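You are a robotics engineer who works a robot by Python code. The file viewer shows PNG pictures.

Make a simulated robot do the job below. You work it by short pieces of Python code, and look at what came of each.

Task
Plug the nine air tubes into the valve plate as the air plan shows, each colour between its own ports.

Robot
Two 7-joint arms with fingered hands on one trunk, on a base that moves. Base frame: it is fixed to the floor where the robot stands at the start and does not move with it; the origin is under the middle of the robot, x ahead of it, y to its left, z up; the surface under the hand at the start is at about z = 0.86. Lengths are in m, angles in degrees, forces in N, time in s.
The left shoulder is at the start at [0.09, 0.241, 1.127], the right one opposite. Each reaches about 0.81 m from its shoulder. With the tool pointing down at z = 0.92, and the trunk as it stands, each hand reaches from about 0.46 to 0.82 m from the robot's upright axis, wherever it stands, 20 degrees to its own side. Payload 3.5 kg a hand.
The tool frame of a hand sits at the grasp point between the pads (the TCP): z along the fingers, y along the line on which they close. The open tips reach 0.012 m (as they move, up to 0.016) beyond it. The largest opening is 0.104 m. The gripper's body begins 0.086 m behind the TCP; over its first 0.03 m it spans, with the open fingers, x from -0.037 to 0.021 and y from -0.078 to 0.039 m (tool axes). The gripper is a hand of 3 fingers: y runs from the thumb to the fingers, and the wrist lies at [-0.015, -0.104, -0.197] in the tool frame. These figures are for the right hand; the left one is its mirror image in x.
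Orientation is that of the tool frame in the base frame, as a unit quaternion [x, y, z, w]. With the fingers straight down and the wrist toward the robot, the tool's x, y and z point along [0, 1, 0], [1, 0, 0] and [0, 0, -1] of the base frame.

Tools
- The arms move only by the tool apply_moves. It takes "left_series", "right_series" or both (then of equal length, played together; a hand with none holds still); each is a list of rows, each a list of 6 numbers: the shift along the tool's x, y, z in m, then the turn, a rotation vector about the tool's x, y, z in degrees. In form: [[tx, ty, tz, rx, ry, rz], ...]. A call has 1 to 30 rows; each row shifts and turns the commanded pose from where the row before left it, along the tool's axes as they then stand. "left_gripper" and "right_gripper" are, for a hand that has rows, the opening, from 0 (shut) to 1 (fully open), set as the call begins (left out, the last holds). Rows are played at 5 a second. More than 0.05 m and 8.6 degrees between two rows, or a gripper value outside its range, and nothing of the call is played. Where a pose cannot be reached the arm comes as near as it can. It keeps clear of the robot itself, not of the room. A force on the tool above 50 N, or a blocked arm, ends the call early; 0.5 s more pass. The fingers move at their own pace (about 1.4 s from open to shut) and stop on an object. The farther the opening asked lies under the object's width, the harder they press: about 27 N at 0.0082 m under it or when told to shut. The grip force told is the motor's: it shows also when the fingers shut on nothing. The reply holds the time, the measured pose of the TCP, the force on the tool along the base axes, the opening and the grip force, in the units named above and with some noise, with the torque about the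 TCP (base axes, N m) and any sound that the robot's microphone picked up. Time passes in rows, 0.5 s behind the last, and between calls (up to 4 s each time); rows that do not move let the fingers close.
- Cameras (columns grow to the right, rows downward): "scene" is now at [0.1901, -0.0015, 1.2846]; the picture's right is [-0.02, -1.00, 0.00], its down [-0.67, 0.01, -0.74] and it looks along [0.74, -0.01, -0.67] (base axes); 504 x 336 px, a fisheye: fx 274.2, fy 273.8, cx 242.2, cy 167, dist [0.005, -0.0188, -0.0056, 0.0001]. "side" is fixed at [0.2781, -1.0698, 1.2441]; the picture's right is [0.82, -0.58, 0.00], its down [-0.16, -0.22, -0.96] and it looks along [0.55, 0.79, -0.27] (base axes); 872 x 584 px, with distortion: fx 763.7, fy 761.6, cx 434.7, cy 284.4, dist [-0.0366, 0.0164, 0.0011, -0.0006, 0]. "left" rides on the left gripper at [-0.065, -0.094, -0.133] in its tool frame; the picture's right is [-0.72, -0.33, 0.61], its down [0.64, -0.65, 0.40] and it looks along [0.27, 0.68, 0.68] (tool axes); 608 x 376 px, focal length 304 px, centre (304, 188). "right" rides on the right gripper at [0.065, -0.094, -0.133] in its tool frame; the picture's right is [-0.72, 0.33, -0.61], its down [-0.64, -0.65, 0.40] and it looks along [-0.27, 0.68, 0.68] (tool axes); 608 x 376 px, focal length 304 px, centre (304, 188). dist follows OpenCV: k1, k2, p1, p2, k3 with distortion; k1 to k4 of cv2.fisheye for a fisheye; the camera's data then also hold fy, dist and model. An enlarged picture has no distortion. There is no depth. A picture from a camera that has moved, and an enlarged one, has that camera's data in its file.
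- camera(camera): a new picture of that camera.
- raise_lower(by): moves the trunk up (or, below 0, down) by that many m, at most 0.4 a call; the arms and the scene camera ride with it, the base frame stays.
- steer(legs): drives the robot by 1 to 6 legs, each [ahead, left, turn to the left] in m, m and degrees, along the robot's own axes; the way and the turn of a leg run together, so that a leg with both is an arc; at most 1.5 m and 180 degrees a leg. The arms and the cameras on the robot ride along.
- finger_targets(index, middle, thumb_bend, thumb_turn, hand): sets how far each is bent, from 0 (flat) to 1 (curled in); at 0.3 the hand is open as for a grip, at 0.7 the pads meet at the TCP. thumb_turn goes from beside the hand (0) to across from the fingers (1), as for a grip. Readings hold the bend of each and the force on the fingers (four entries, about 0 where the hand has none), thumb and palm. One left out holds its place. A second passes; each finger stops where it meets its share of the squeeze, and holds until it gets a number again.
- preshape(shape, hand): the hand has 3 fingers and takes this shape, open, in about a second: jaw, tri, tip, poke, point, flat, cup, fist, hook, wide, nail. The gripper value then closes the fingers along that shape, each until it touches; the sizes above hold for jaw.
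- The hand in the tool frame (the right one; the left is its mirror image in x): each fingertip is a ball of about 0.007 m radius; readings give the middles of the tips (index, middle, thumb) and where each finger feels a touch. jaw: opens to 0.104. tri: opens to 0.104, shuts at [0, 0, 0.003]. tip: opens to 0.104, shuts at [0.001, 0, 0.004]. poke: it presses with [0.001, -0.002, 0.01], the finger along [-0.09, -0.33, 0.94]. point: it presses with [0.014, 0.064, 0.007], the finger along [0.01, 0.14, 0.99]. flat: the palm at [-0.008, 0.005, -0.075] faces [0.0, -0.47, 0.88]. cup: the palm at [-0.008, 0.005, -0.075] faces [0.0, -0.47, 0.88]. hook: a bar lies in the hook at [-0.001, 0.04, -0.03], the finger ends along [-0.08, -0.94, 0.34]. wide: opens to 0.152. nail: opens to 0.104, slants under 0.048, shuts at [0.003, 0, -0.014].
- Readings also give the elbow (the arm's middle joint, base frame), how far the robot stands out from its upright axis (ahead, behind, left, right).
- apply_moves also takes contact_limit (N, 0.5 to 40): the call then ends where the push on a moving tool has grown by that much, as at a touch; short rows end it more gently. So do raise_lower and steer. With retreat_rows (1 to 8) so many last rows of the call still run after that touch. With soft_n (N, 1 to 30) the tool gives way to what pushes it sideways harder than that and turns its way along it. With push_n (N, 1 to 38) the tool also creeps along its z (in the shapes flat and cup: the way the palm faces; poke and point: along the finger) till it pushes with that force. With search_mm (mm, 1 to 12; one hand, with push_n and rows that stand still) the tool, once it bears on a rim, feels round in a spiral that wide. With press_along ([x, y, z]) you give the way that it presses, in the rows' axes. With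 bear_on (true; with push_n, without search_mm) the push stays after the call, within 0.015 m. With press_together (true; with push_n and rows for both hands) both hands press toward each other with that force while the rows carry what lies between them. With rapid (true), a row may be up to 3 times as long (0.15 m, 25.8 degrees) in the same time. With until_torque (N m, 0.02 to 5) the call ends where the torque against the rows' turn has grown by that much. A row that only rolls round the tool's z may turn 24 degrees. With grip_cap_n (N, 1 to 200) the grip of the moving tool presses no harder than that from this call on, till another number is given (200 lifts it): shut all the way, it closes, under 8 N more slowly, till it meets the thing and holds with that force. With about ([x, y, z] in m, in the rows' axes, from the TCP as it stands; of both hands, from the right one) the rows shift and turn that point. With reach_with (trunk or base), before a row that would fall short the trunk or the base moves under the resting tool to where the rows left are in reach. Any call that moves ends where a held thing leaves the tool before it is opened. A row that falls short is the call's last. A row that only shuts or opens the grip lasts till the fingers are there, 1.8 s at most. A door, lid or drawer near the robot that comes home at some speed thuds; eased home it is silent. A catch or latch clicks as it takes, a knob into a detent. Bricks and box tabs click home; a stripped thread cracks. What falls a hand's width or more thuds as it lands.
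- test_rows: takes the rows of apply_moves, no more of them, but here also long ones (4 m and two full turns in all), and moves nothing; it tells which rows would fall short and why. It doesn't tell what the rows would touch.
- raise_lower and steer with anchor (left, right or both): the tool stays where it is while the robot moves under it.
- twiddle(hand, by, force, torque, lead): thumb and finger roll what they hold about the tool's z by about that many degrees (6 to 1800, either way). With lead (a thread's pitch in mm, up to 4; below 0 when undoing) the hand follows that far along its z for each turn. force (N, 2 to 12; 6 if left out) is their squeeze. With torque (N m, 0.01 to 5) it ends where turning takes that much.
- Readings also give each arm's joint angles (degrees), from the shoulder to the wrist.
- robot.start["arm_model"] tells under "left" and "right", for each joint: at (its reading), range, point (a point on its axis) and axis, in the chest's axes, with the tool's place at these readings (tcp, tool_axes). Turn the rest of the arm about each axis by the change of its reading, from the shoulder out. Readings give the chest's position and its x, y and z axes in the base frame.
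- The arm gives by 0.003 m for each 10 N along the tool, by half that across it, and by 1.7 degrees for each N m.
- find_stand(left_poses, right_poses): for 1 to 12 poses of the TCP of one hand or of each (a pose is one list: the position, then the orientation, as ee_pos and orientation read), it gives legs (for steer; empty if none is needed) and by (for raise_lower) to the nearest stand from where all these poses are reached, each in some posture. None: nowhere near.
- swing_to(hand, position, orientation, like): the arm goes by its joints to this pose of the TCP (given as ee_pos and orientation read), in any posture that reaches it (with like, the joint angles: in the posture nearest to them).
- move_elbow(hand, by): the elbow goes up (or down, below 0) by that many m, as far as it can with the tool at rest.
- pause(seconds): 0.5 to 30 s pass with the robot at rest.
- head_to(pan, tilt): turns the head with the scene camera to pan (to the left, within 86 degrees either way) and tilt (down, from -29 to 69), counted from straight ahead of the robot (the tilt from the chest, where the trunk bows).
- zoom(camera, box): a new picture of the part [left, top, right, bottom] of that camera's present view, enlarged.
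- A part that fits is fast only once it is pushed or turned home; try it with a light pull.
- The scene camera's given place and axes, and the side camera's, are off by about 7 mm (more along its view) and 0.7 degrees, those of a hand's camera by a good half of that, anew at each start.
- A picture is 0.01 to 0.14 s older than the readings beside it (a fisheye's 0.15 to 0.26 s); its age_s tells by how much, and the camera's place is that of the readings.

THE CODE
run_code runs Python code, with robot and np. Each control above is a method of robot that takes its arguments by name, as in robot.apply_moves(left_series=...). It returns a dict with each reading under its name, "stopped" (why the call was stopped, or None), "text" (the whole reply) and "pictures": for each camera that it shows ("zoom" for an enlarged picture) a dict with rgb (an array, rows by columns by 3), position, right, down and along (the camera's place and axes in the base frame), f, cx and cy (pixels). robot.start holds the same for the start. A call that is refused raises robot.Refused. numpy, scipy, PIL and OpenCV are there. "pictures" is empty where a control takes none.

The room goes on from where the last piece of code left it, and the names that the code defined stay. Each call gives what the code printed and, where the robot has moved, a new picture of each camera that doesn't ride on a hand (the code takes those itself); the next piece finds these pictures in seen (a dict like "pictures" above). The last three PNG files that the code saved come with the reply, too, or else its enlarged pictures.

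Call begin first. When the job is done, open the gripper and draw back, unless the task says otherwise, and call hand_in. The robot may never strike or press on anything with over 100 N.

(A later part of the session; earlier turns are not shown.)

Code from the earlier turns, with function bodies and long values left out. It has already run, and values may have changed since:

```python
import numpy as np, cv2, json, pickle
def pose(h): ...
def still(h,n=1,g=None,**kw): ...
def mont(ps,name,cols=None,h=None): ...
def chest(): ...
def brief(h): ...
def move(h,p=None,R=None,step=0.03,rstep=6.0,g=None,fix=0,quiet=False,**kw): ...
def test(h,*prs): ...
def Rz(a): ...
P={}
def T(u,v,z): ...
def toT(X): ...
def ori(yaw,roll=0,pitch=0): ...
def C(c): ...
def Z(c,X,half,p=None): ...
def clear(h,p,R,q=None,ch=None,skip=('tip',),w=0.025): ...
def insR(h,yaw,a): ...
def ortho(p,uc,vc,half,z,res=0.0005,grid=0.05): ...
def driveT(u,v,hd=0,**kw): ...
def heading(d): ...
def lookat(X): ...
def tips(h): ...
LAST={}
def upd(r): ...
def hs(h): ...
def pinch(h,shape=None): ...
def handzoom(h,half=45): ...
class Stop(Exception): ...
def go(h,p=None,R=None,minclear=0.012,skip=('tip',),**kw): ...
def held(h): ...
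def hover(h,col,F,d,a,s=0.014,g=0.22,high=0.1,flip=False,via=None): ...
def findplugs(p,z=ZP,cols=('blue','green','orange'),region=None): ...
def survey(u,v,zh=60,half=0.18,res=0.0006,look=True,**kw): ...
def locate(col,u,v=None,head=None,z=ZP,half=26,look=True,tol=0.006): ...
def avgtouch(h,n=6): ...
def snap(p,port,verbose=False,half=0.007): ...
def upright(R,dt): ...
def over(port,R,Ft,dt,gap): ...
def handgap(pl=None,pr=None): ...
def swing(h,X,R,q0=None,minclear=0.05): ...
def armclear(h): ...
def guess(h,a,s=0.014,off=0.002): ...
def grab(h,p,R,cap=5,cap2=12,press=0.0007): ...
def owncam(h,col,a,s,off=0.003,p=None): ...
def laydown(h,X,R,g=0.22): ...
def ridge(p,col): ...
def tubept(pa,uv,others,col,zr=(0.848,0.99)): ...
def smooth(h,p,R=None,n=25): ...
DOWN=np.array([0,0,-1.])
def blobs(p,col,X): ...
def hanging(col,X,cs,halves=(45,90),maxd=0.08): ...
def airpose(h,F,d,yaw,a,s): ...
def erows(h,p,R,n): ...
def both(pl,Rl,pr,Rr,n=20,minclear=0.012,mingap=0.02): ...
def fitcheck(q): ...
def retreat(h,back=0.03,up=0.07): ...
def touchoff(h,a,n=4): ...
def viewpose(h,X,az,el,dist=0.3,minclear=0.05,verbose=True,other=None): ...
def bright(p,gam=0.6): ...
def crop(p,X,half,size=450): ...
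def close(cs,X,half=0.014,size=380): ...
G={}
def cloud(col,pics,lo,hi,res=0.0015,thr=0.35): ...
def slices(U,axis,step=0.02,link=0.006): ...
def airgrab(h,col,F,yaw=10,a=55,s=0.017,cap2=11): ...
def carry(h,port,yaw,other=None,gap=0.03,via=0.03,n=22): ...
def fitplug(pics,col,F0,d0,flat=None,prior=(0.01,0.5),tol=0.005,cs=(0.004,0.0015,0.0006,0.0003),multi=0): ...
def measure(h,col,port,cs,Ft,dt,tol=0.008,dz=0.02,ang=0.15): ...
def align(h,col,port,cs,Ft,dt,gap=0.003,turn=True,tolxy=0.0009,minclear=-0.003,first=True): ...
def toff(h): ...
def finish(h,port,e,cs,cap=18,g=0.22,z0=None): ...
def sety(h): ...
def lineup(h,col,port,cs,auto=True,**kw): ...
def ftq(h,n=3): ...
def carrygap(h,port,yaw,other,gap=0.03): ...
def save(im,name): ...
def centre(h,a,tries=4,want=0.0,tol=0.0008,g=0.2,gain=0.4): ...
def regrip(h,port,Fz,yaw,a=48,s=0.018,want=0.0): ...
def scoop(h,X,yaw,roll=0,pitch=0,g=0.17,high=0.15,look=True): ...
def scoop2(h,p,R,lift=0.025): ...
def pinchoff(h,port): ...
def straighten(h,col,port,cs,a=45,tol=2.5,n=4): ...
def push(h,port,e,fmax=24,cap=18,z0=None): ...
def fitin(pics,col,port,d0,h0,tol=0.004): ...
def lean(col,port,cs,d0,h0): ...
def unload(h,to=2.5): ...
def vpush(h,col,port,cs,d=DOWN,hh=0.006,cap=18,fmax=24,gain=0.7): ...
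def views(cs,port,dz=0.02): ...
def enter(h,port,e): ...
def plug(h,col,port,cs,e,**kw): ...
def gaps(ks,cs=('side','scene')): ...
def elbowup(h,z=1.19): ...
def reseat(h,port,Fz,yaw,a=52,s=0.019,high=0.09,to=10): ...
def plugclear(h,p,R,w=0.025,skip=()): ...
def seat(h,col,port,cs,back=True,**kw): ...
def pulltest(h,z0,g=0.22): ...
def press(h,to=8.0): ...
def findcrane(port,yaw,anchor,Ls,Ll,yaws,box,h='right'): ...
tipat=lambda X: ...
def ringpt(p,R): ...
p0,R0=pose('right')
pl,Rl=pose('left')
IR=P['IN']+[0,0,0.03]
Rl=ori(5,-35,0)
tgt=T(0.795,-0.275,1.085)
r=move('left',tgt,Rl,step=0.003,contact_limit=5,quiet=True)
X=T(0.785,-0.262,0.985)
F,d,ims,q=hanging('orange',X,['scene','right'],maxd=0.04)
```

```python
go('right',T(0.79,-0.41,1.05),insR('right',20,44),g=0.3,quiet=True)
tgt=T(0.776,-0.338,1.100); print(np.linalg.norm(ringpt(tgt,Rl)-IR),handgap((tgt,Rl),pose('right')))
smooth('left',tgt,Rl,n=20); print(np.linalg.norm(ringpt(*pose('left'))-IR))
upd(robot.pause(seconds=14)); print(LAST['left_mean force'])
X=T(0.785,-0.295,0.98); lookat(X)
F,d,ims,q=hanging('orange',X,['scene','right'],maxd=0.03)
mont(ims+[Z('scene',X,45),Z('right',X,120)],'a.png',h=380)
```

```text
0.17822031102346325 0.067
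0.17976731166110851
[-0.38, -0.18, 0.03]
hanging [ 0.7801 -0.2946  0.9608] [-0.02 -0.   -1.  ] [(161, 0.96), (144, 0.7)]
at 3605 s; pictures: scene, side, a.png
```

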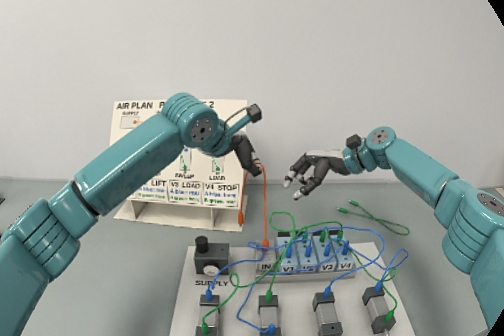

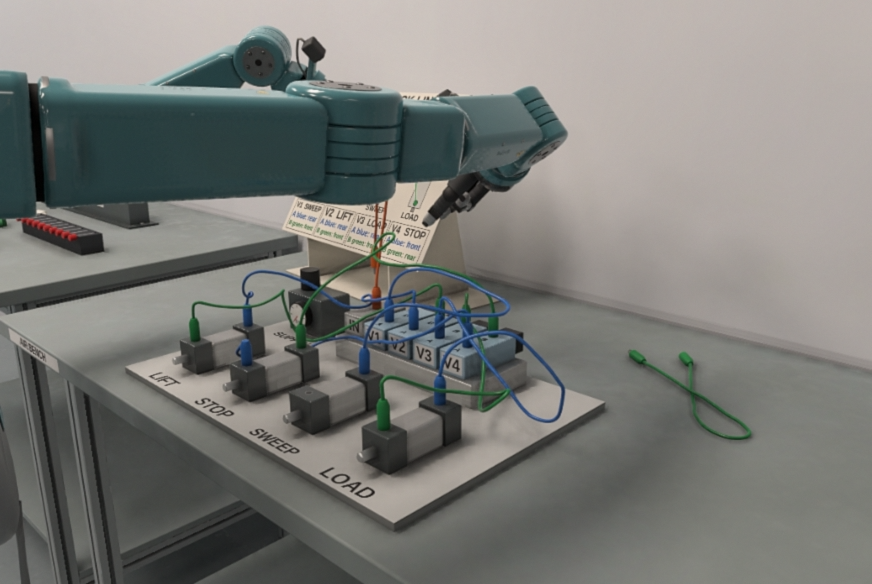

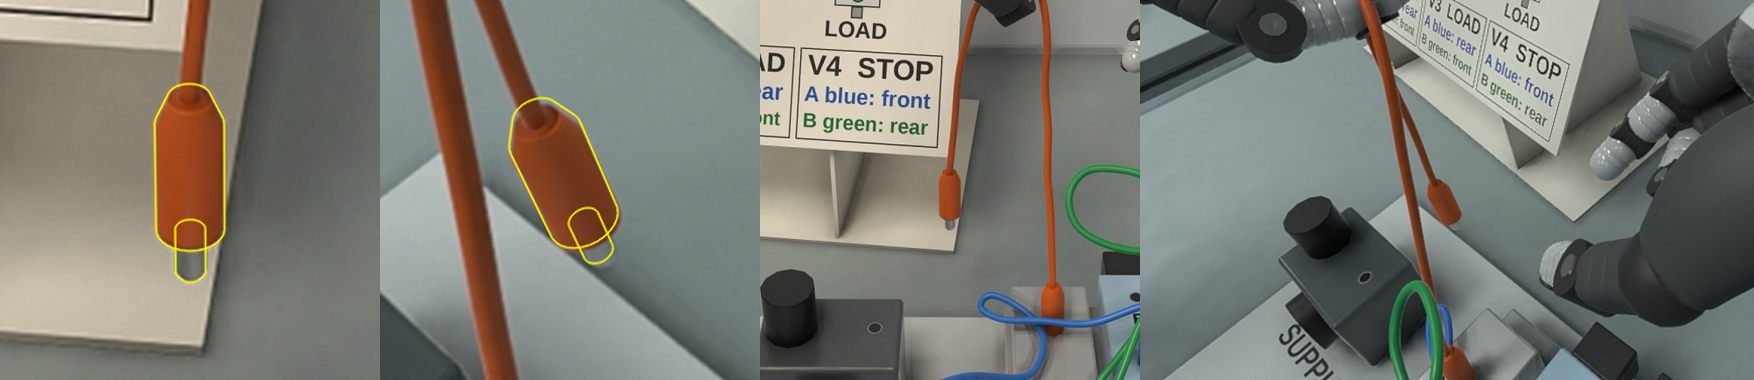

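```python
p2,R2,nv=airpose('right',F,DOWN,25,45,0.017)
print(test('right',(p2-nv*0.05+[0,0,0.03],R2),(p2,R2)).split('\n')[0][:80],handgap(pose('left'),(p2,R2)),clear('right',p2-nv*0.05,R2,skip=('tip',)))
ims=airgrab('right','orange',F,yaw=25,a=45,g=0.29,far=0.05); sety('right')
mont(ims+[Z('scene',F+[0,0,0.05],50)],'a.png',h=380)
```

```text
right hand would fall short: row 1, 2 (row 1: the arm is stretched; short by 0.0 0.03 (0.0343, 'fing', 'board0')
Traceback (most recent call last):
  File "code259", line 3, in <module>
    ims=airgrab('right','orange',F,yaw=25,a=45,g=0.29,far=0.05); sety('right')
Stop: reach: right hand would fall short: row 1 (row 1: the arm is stretched; short by 0.054 m and 4.0 degrees; the last pose is in reach with the trunk moved by -0.1 m; with reach_with the robot looks for a place from which the rows are in reach)
at 3605 s; pictures: scene, side
```

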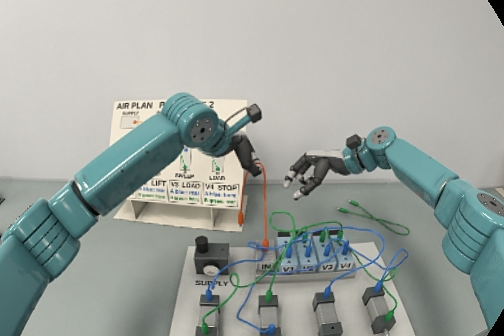

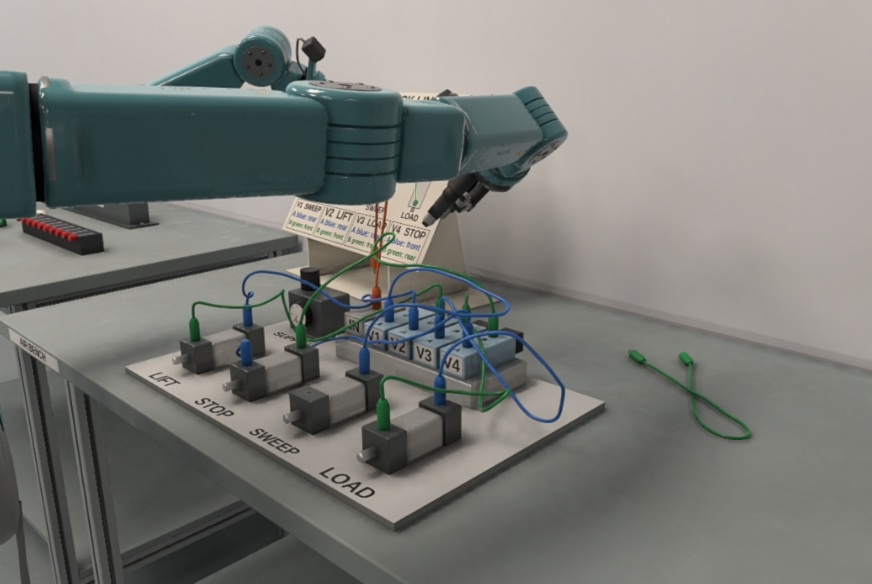

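```python
okk=None
for yaw in (22,20,18,15,12):
    p2,R2,nv=airpose('right',F,DOWN,yaw,45,0.017)
    t=test('right',(p2-nv*0.045+[0,0,0.03],R2),(p2-nv*0.03,R2),(p2,R2)).split('\n')[0][:80]; print(yaw,t)
    if 'every row' in t: okk=yaw; break
print(toT(chest()[0]))
if okk:
    ims=airgrab('right','orange',F,yaw=okk,a=45,g=0.29,far=0.045); sety('right')
    mont(ims+[Z('scene',F+[0,0,0.05],50)],'a.png',h=380)
```

```text
22 right hand would fall short: row 1, 2 (row 1: the arm is stretched; short by 0.0
20 every row is in reach
[ 0.1544 -0.3061  1.2028]
air off -0.9 [(260, 0.73)]
air off -1.0 [(260, 0.73)]
air off 0.8 [(260, 0.75)]
touch off 0.2; t=3618.4 w=0.0056 ff=7.8 F=[-0.02, 0.01, 0.05] ffs=[7.8, 0.1, 7.6] tips=[0.0003, 0.011, 0.004],[0.0014, -0.0124, 0.0029] touch=[[0.0002, 0.0065, 0.0033], None, [0.0004, -0.0059, 0.003]]
at 3618 s; pictures: scene, side, a.png
```

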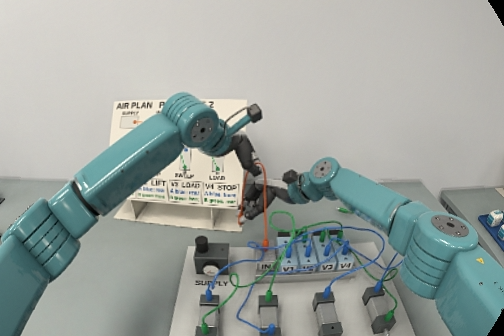

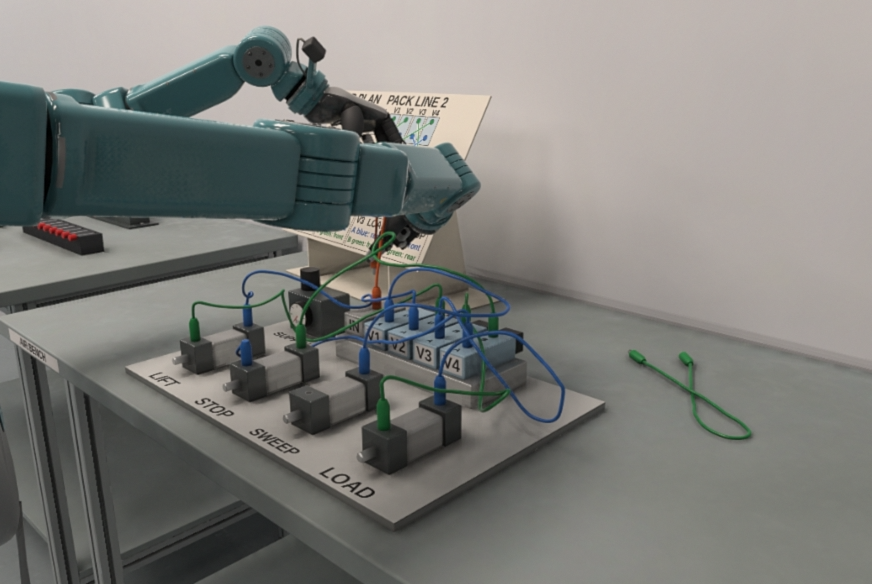

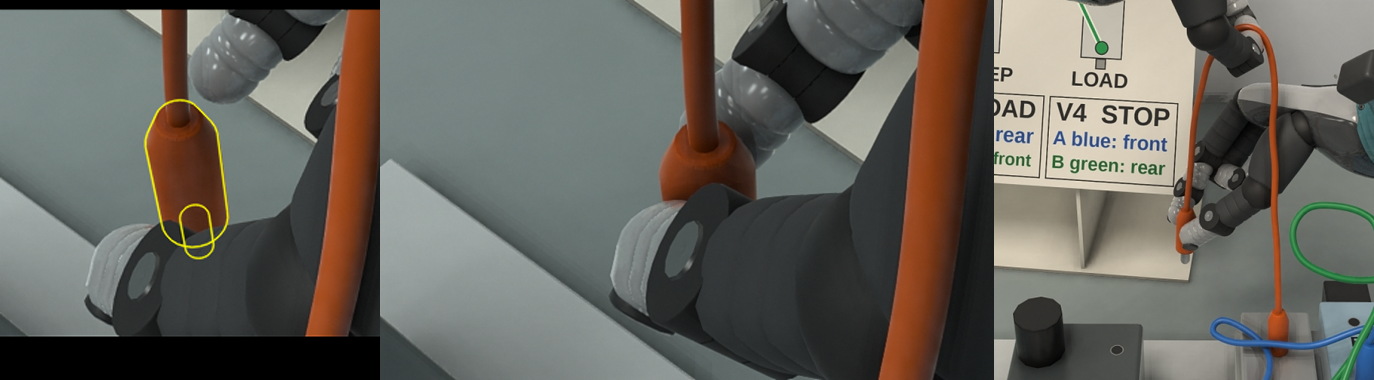

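```python
Ft,dt=G['right']; pr,Rr=pose('right'); R=Rz(22-heading(Rr[:,1]))@upright(Rr,dt)
p=over('SUP',R,Ft,dt,0.028)+T(0.025,-0.015,0)-T(0,0,0)
o=(T(0.715,-0.295,1.085),Rl)
print(np.linalg.norm(ringpt(*o)-IR),np.linalg.norm(ringpt(*o)-(p+R@(Ft-dt*0.03))),np.linalg.norm(ringpt(*pose('left'))-(pr+Rr@(Ft-dt*0.03))),handgap(o,(p,R)),handgap(o,(p,R)))
print(both(*o,p,R,n=18)); still('right',3); print(hs('right'))
im=[Z('scene',P['SUP']+[0,0,0.09],50)]
still('left',7,g=0.55)
pl,Rl_=pose('left')
r=move('left',pl-Rl_[:,2]*0.05,Rl_,step=0.008,contact_limit=3,quiet=True); print(r['stopped'])
im+=[Z('scene',P['SUP']+[0,0,0.09],50),Z('right',P['SUP']+[0,0,0.09],150)]
mont(im,'a.png',h=450); print(hs('right'))
```

```text
0.1710806236244332 0.12559624412762296 0.13527055848712802 0.033 0.033
0.030586857568306276
t=3622.8 w=0.0057 ff=8.1 F=[-0.03, -0.18, 0.13] ffs=[7.8, 0.0, 7.6] tips=[0.0003, 0.011, 0.004],[0.0014, -0.0124, 0.0029] touch=[[0.0012, 0.0059, 0.0046], None, [0.0003, -0.0059, 0.0022]]
None
t=3627.4 w=0.0057 ff=7.7 F=[0.0, 0.1, 0.8] ffs=[7.8, 0.0, 7.7] tips=[0.0003, 0.011, 0.004],[0.0014, -0.0124, 0.0029] touch=[[0.0006, 0.0055, 0.004], None, [0.0004, -0.0068, 0.0036]]
at 3627 s; pictures: scene, side, a.png
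```

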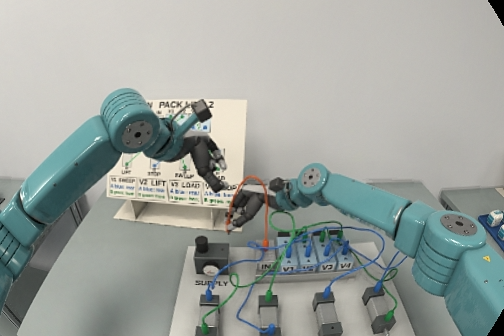

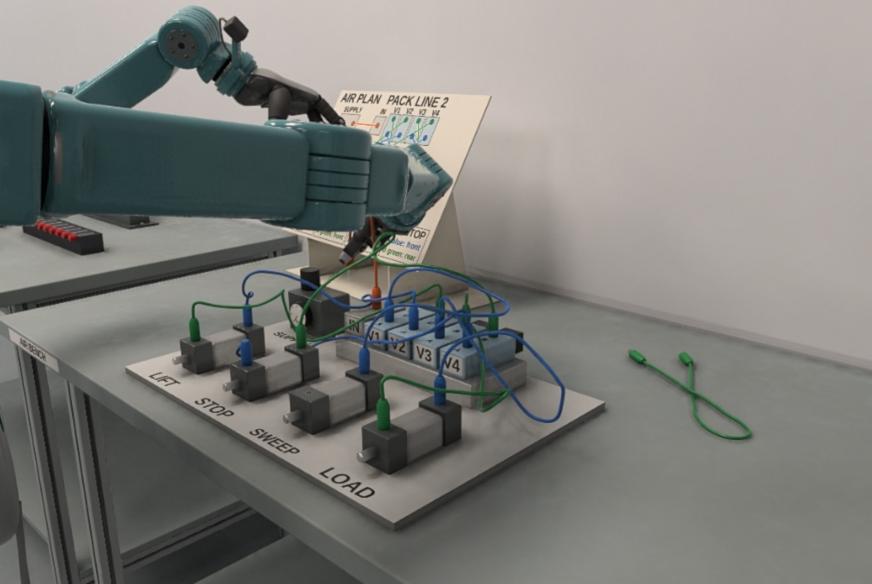

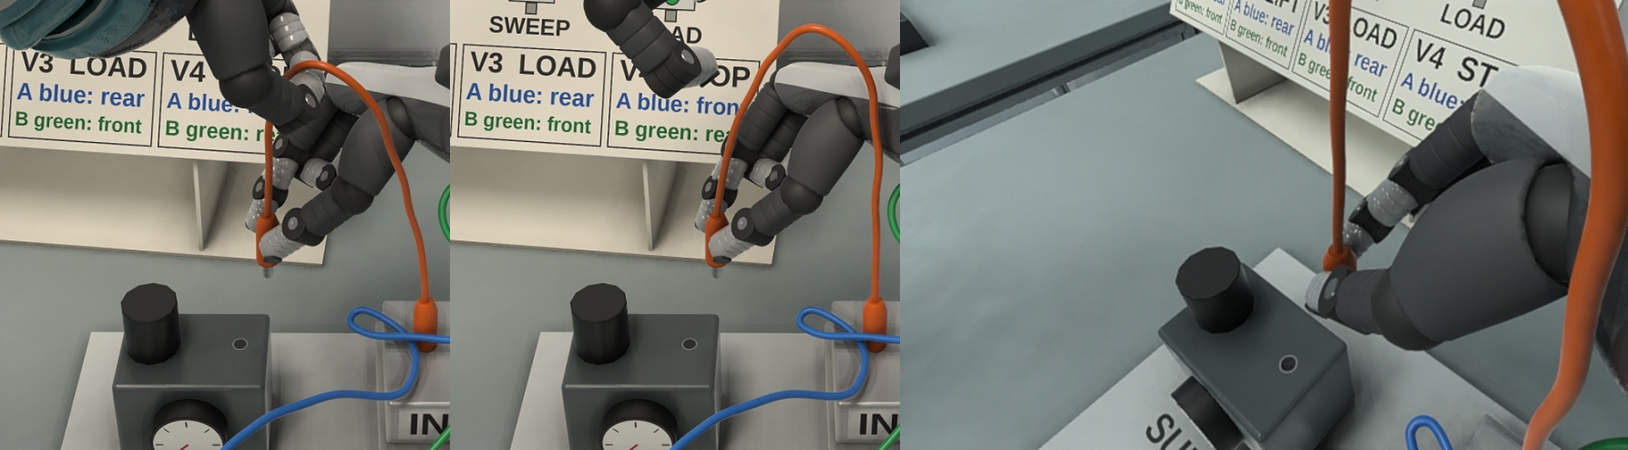

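```python
o=(T(0.73,-0.15,1.07),ori(-10,-40,0))
print(clear('left',*o)); go('left',*o,quiet=True)
p=over('SUP',R,Ft,dt,0.008)
go('right',p+[0,0,0.012],R,step=0.008,quiet=True); go('right',p,R,step=0.006,fix=1,quiet=True,minclear=0.005); still('right',3); print(hs('right'))
lookat(P['SUP'])
cs=['side','scene','left']
lineup('right','orange','SUP',cs,auto=False); print(toT(G['e'])*1000,hs('right'))
```

```text
(0.12, 'mid', 'board1')
t=3631.9 w=0.0057 ff=8.3 F=[0.16, -0.15, 0.28] ffs=[7.7, 0.1, 7.5] tips=[0.0003, 0.011, 0.004],[0.0014, -0.0124, 0.0029] touch=[[0.0018, 0.0058, 0.0044], None, [0.0004, -0.0062, 0.0035]]
a=48 ytilt=-1 s=17.6 off=-0.4 offy=1.7 | tilt=3.7 tip [0.8 2.  7. ] [(144, 0.4), (111, 0.64), (168, 0.64)] [(1, [0.2, -0.4]), (1, [0.7, 0.6]), (1, [0.6, -1.0])]
a=47 ytilt=-2 s=19.1 off=-0.6 offy=1.0 | tilt=0.9 tip [ 1.4 -1.   3.5] [(89, 0.64), (110, 0.58), (160, 0.58)] [(1, [0.3, -0.4]), (1, [1.0, 0.3]), (1, [0.6, -1.2])]
a=48 ytilt=-2 s=19.6 off=-1.0 offy=2.3 | tilt=0.6 tip [0.2 0.  3.6] [(71, 0.65), (109, 0.64), (160, 0.61)] [(1, [0.2, -0.4]), (1, [0.9, 0.3]), (1, [0.7, -1.0])]
[-0.1569 -0.0462 -3.577 ] t=3634.8 w=0.0057 ff=8.2 F=[-0.44, 0.05, 0.12] ffs=[7.7, 0.1, 7.5] tips=[0.0003, 0.011, 0.004],[0.0014, -0.0124, 0.0029] touch=[[0.0005, 0.0063, 0.0039], None, [0.0001, -0.0055, 0.0025]]
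at 3635 s; pictures: scene, side, b.png
```

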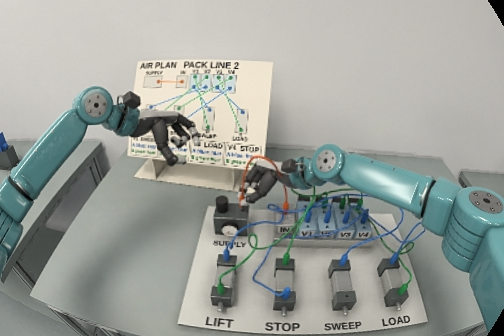

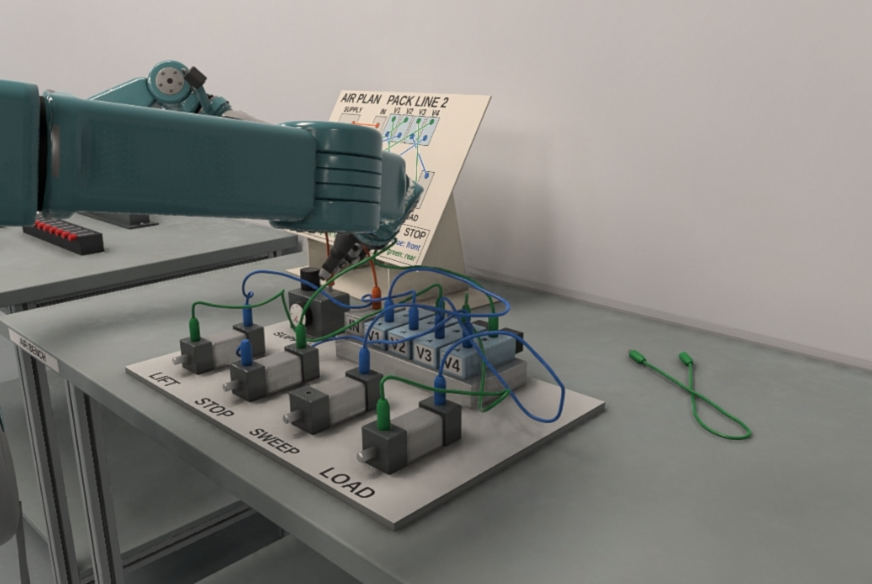

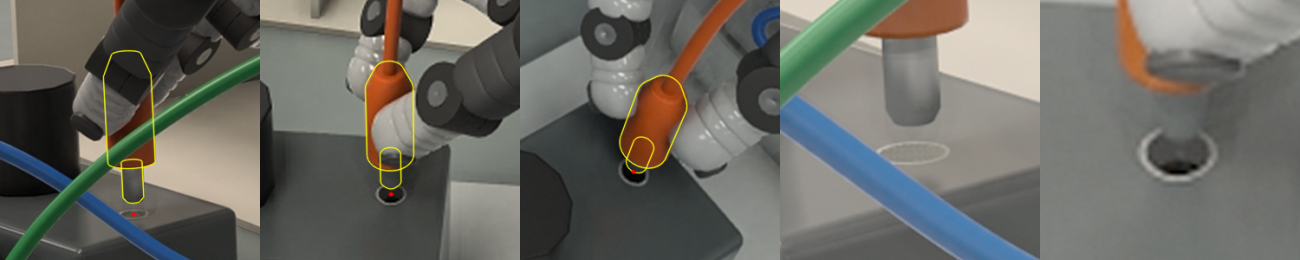

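```python
try: dep=enter('right','SUP',G['e'])
except Stop as ex: print(ex)
d,hh,q=lean('orange','SUP',cs,DOWN,0.008); print(toT(d)*57.3,hh,q)
mont(close(cs,P['SUP']+[0,0,0.003],0.011,400),'a.png'); print(hs('right'))
```

```text
enter [-0.2 -0.2  0.1] -0.2:-0.3(0.1,0.1) 1.7:-0.0(0.2,-0.0) 2.8:0.1(0.4,0.6) 3.8:0.6(0.0,0.2) 4.2:1.5(0.2,0.7) 3.1:2.3(0.2,0.5) 4.7:3.0(0.2,0.4) 5.2:3.7(0.1,0.7)
[ -0.9124   0.8277 -57.2868] 0.007343968078076315 [0.73, 0.57, 0.3]
t=3645.1 w=0.0068 ff=9.8 F=[-0.12, 0.43, 3.81] ffs=[10.8, 0.0, 10.5] tips=[0.0003, 0.011, 0.004],[0.001, -0.0121, 0.003] touch=[[-0.0003, 0.0064, 0.004], None, [0.0001, -0.0062, 0.0029]]
at 3645 s; pictures: scene, side, a.png
```

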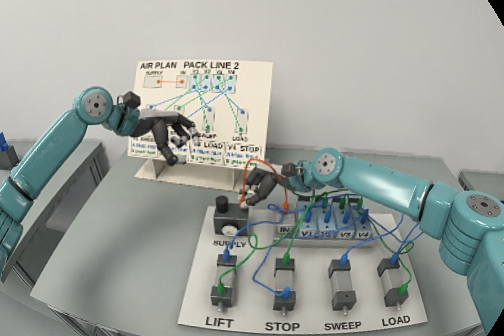

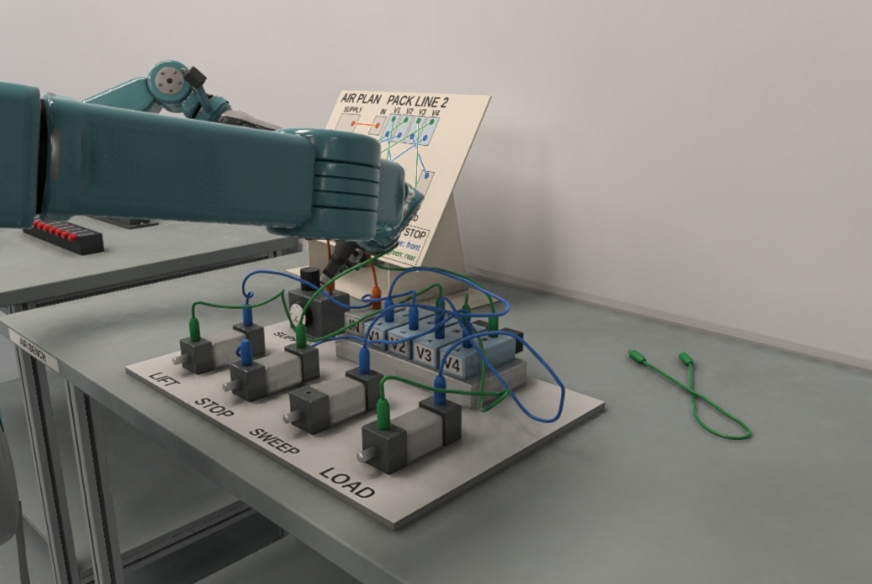

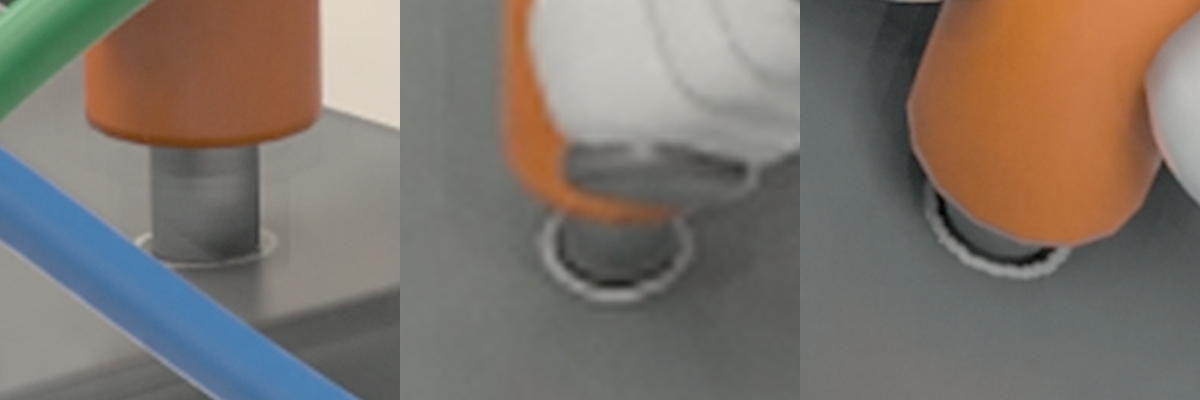

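```python
seat('right','orange','SUP',cs,back=False,hh=0.0073); print(hs('right'))
```

```text
vpush h7.3(-1,1)>4.0(0.3,0.4)[-1] h5.7(0,-1)>5.5(0.1,0.1)[-1] h5.3(-2,-0)>6.4(0.5,0.6)[-2] h4.7(-1,1)>7.3(0.4,0.4)[-1] h4.7(-1,0)>10.0(0.1,0.5)[-1] h4.0(-1,1)>11.4(-0.3,0.6)[-1] h3.7(-1,0)>9.0(0.4,0.7)[-3] SNAP
pull 11.6:5.5 11.5:3.5 11.0:0.2 10.2:0.5 8.3:-0.0 7.5:-2.6 HOLDS
press -0.1 2.8 5.3 6.9 8.9 8.5 9.0 11.5
t=3674.6 w=0.0228 ff=0.2 F=[-0.24, -0.07, 0.61] ffs=[0.0, 0.0, 0.0] tips=[-0.0001, 0.0186, 0.0039],[-0.0003, -0.0188, 0.0031] touch=None
at 3675 s; pictures: scene, side, a.png
```

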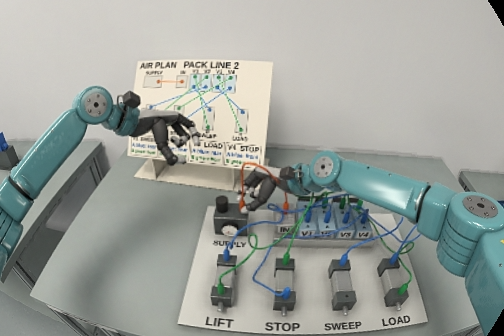

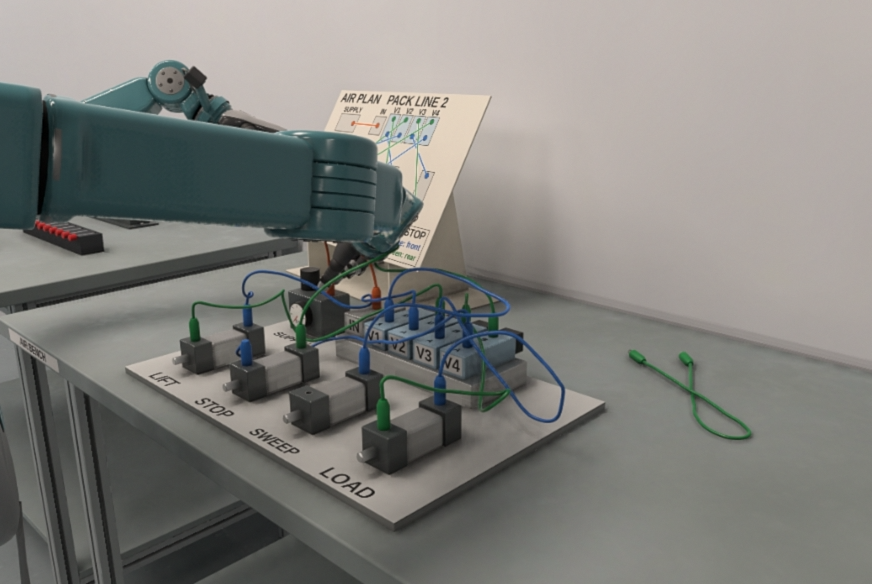

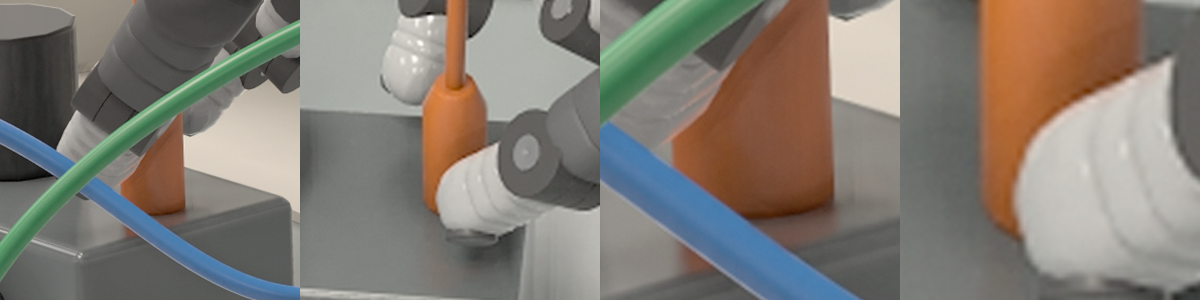

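```python
p0,R0=pose('right')
for w in (T(0.008,-0.02,0.014),T(0.025,-0.035,0.03),T(0.05,-0.05,0.07),T(0.05,-0.12,0.19)):
    q_=p0+w-T(0,0,0); print(clear('right',q_,R0),plugclear('right',q_,R0))
    r=move('right',q_,R0,step=0.008,contact_limit=4,quiet=True)
    if r['stopped']: print(r['stopped']); break
go('left',T(0.58,-0.15,1.24),ori(-25,-10,-10),quiet=True)
X=T(0.73,-0.31,0.97); lookat(X)
mont([Z('scene',X,45),Z('side',X,110)],'a.png',h=560)
```

```text
(0.0373, 'fing', 'reg') (0.0132, 'tip', 'SUP')
(0.0516, 'mid', 'board0') (0.0315, 'tip', 'SUP')
(0.0446, 'mid', 'board0') (0.0682, 'tip', 'IN')
(0.1286, 'mid', 'board2') (0.1701, 'tip', 'IN')
at 3689 s; pictures: scene, side, a.png
```

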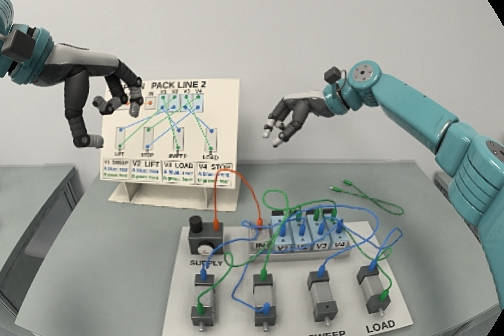

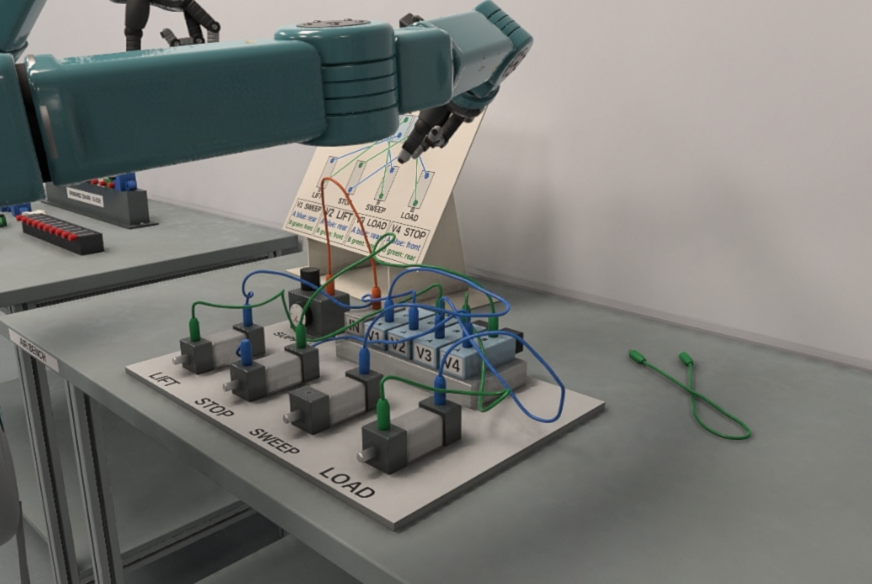

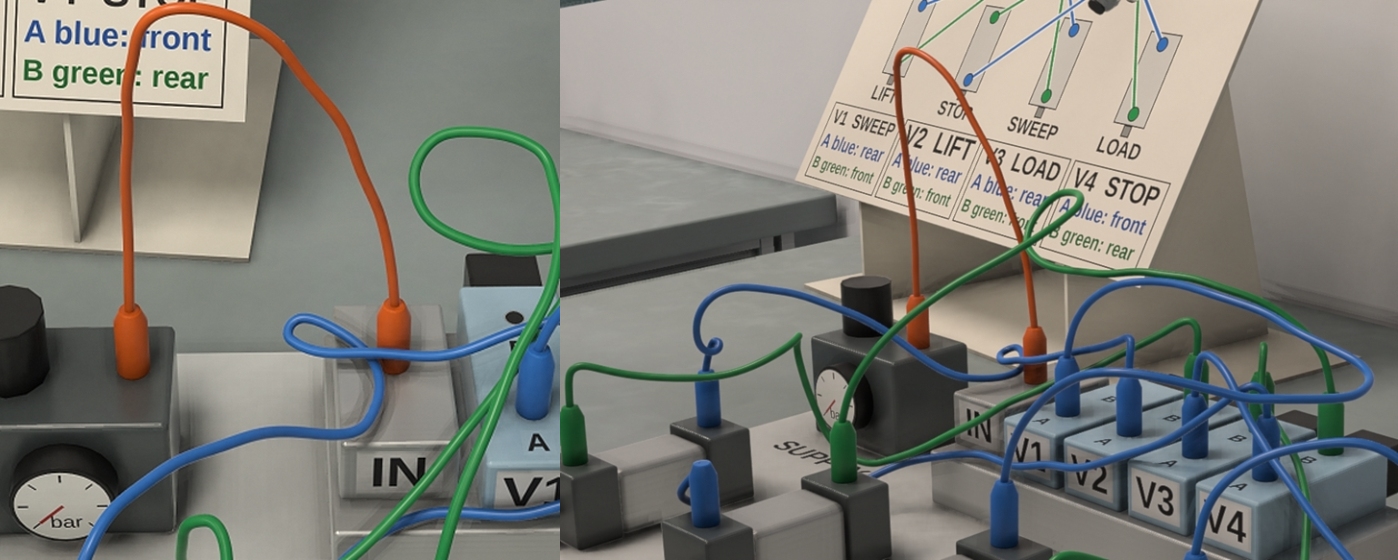

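```python
go('right',T(0.56,-0.61,1.30),ori(30,10,-10),g=0.33,quiet=True)
go('left',T(0.58,-0.15,1.28),ori(-25,-10,-10),quiet=True)
driveT(0.09,-0.70,-10); driveT(0.10,-0.85,-35)
X=T(0.88,-0.74,0.853); lookat(X)
z=Z('scene',X,45); save(ortho(z,0.90,-0.73,0.16,0.8525,res=0.0004),'a.png')
print(toT(pose('left')[0]),toT(pose('right')[0]))
```

```text
base [ 0.0907 -0.7023] -9.9
base [ 0.1003 -0.8469] -34.9
[ 0.574  -0.9812  1.2804] [ 0.3032 -1.3514  1.3   ]
at 3701 s; pictures: scene, side, a.png
```

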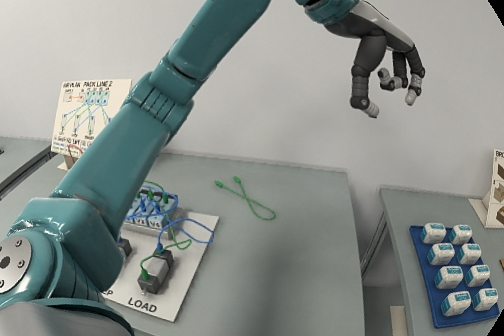

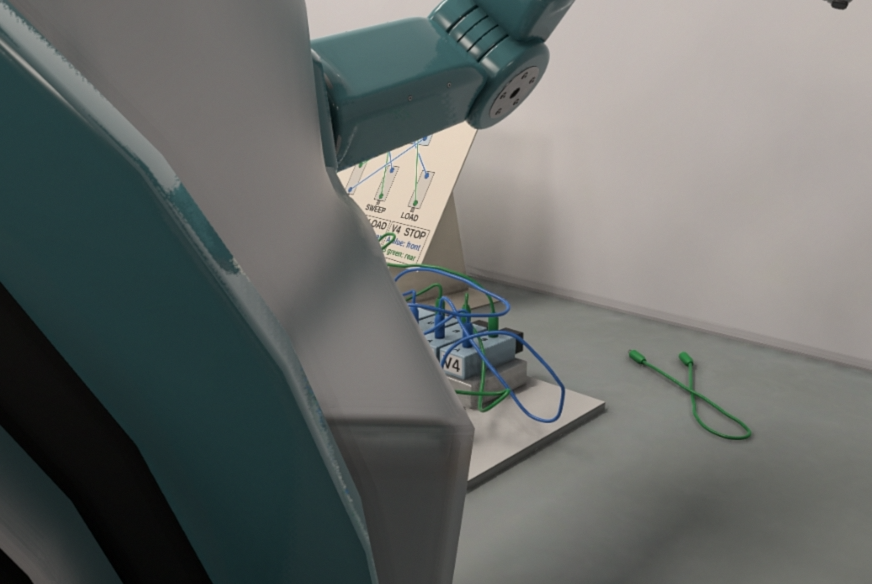

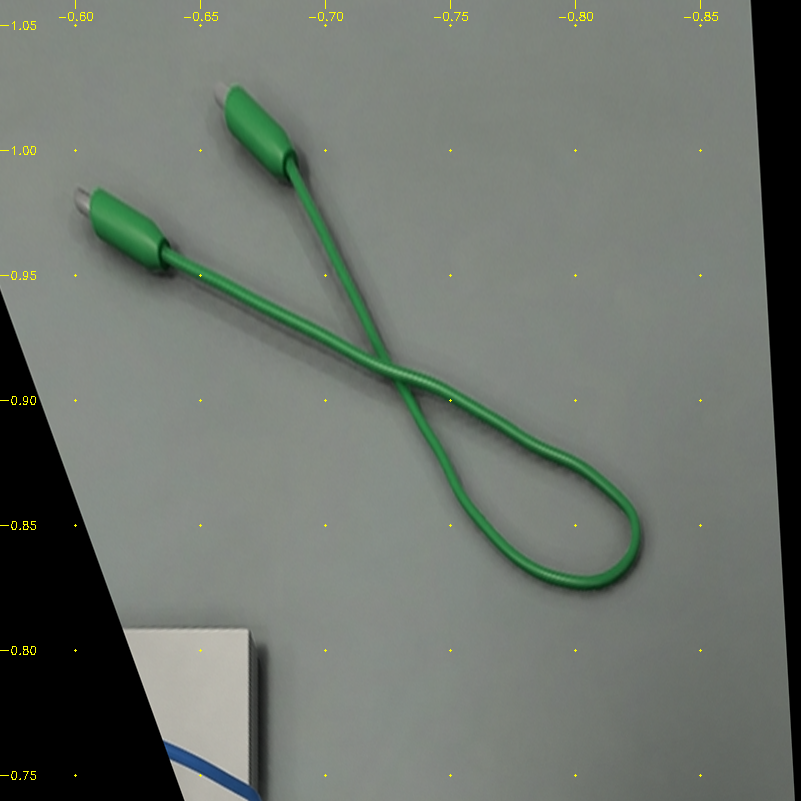

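```python
X=T(0.8785,-0.792,0.853)
p,R=scoop('left',X,-22,g=0.2,high=0.12)
zl=Z('left',X,60)
mont([ortho(zl,0.8785,-0.792,0.04,0.8525,res=0.0002,grid=0.01),ortho(Z('side',X,40),0.8785,-0.792,0.04,0.8525,res=0.0002,grid=0.01),Z('scene',X,16)],'a.png',h=400); print(toT(tips('left')[0]),toT(tips('left')[2]))
```

```text
every row is in reach (0.0105, 'mid', 'table') 0.737
left p=[ 1.0119 -0.6127  0.8638] z=[-0.   -0.01 -1.  ] y=[ 0.98 -0.19  0.  ] F=[0.0, 0.5, 0.3] w=0.021 ff=0.2 q=[60.4, 56.2, -56.0, 65.4, 57.6, -48.6, 23.4]
[ 0.8958 -0.8004  0.876 ] [ 0.8618 -0.786   0.8788]
at 3708 s; pictures: scene, side, a.png
```

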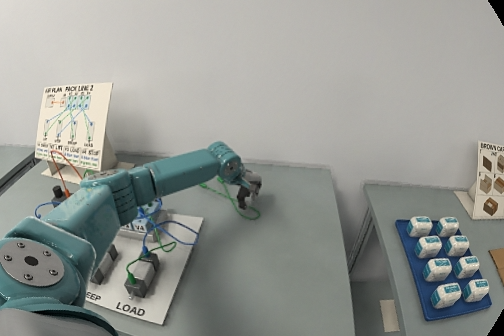

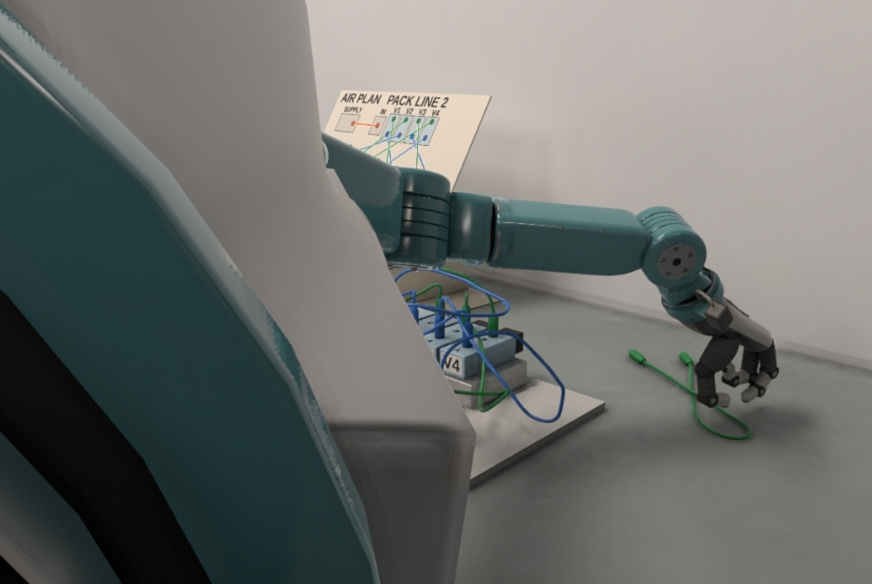

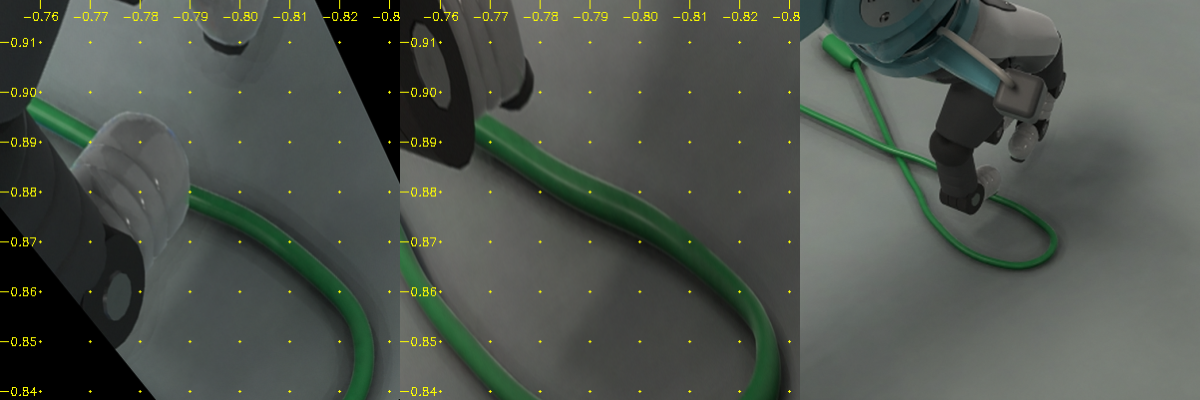

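```python
mont(scoop2('left',p,R),'a.png',h=380)
print(brief('left'))
```

```text
down True [0.8578 0.8587]
t=3715.6 w=0.0001 ff=5.2 F=[0.58, 0.09, 2.7] ffs=[2.8, 0.1, 0.2] tips=[-0.0047, 0.0042, -0.0123],[-0.0027, -0.0084, -0.014] touch=[[-0.0062, 0.0088, -0.0061], None, None]
left p=[ 1.0109 -0.6124  0.8684] z=[-0.  0. -1.] y=[ 0.98 -0.2  -0.  ] F=[0.0, 0.2, 0.5] w=0.0001 ff=10.0 q=[61.6, 56.4, -57.3, 65.3, 58.4, -49.0, 22.8]
at 3719 s; pictures: scene, side, a.png
```

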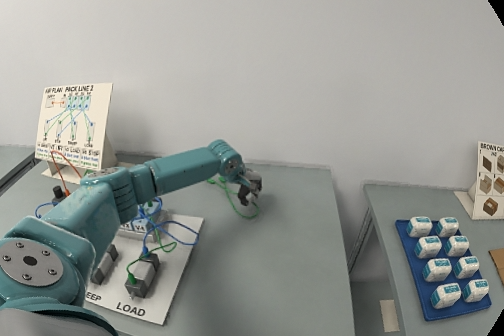

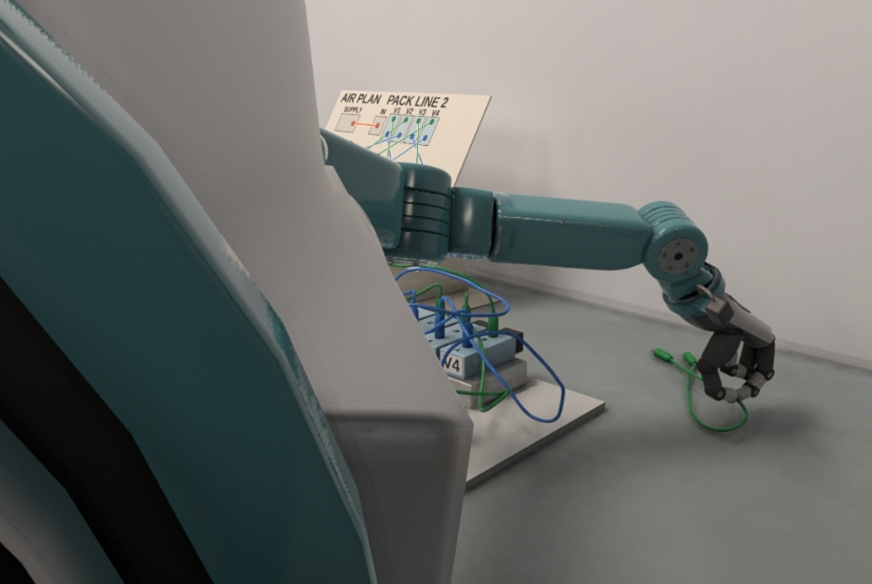

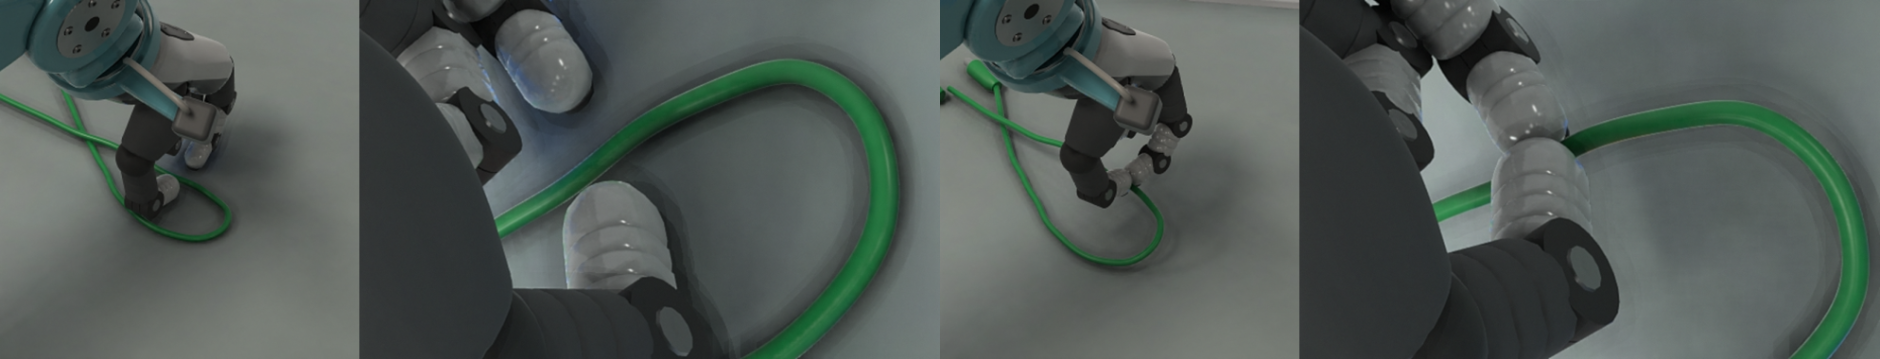

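```python
still('left',2); print(hs('left'))
pl,Rl=pose('left'); X=pl+Rl@pinch('left')
mont([Z('side',X,28),Z('scene',X,10),handzoom('left',40)],'a.png',h=450)
```

```text
t=3719.2 w=0.0001 ff=9.7 F=[-0.35, -0.03, -0.52] ffs=[0.1, 0.1, 0.1] tips=[-0.0056, 0.0041, -0.0134],[-0.0028, -0.0076, -0.0143] touch=None
at 3719 s; pictures: scene, side, a.png
```

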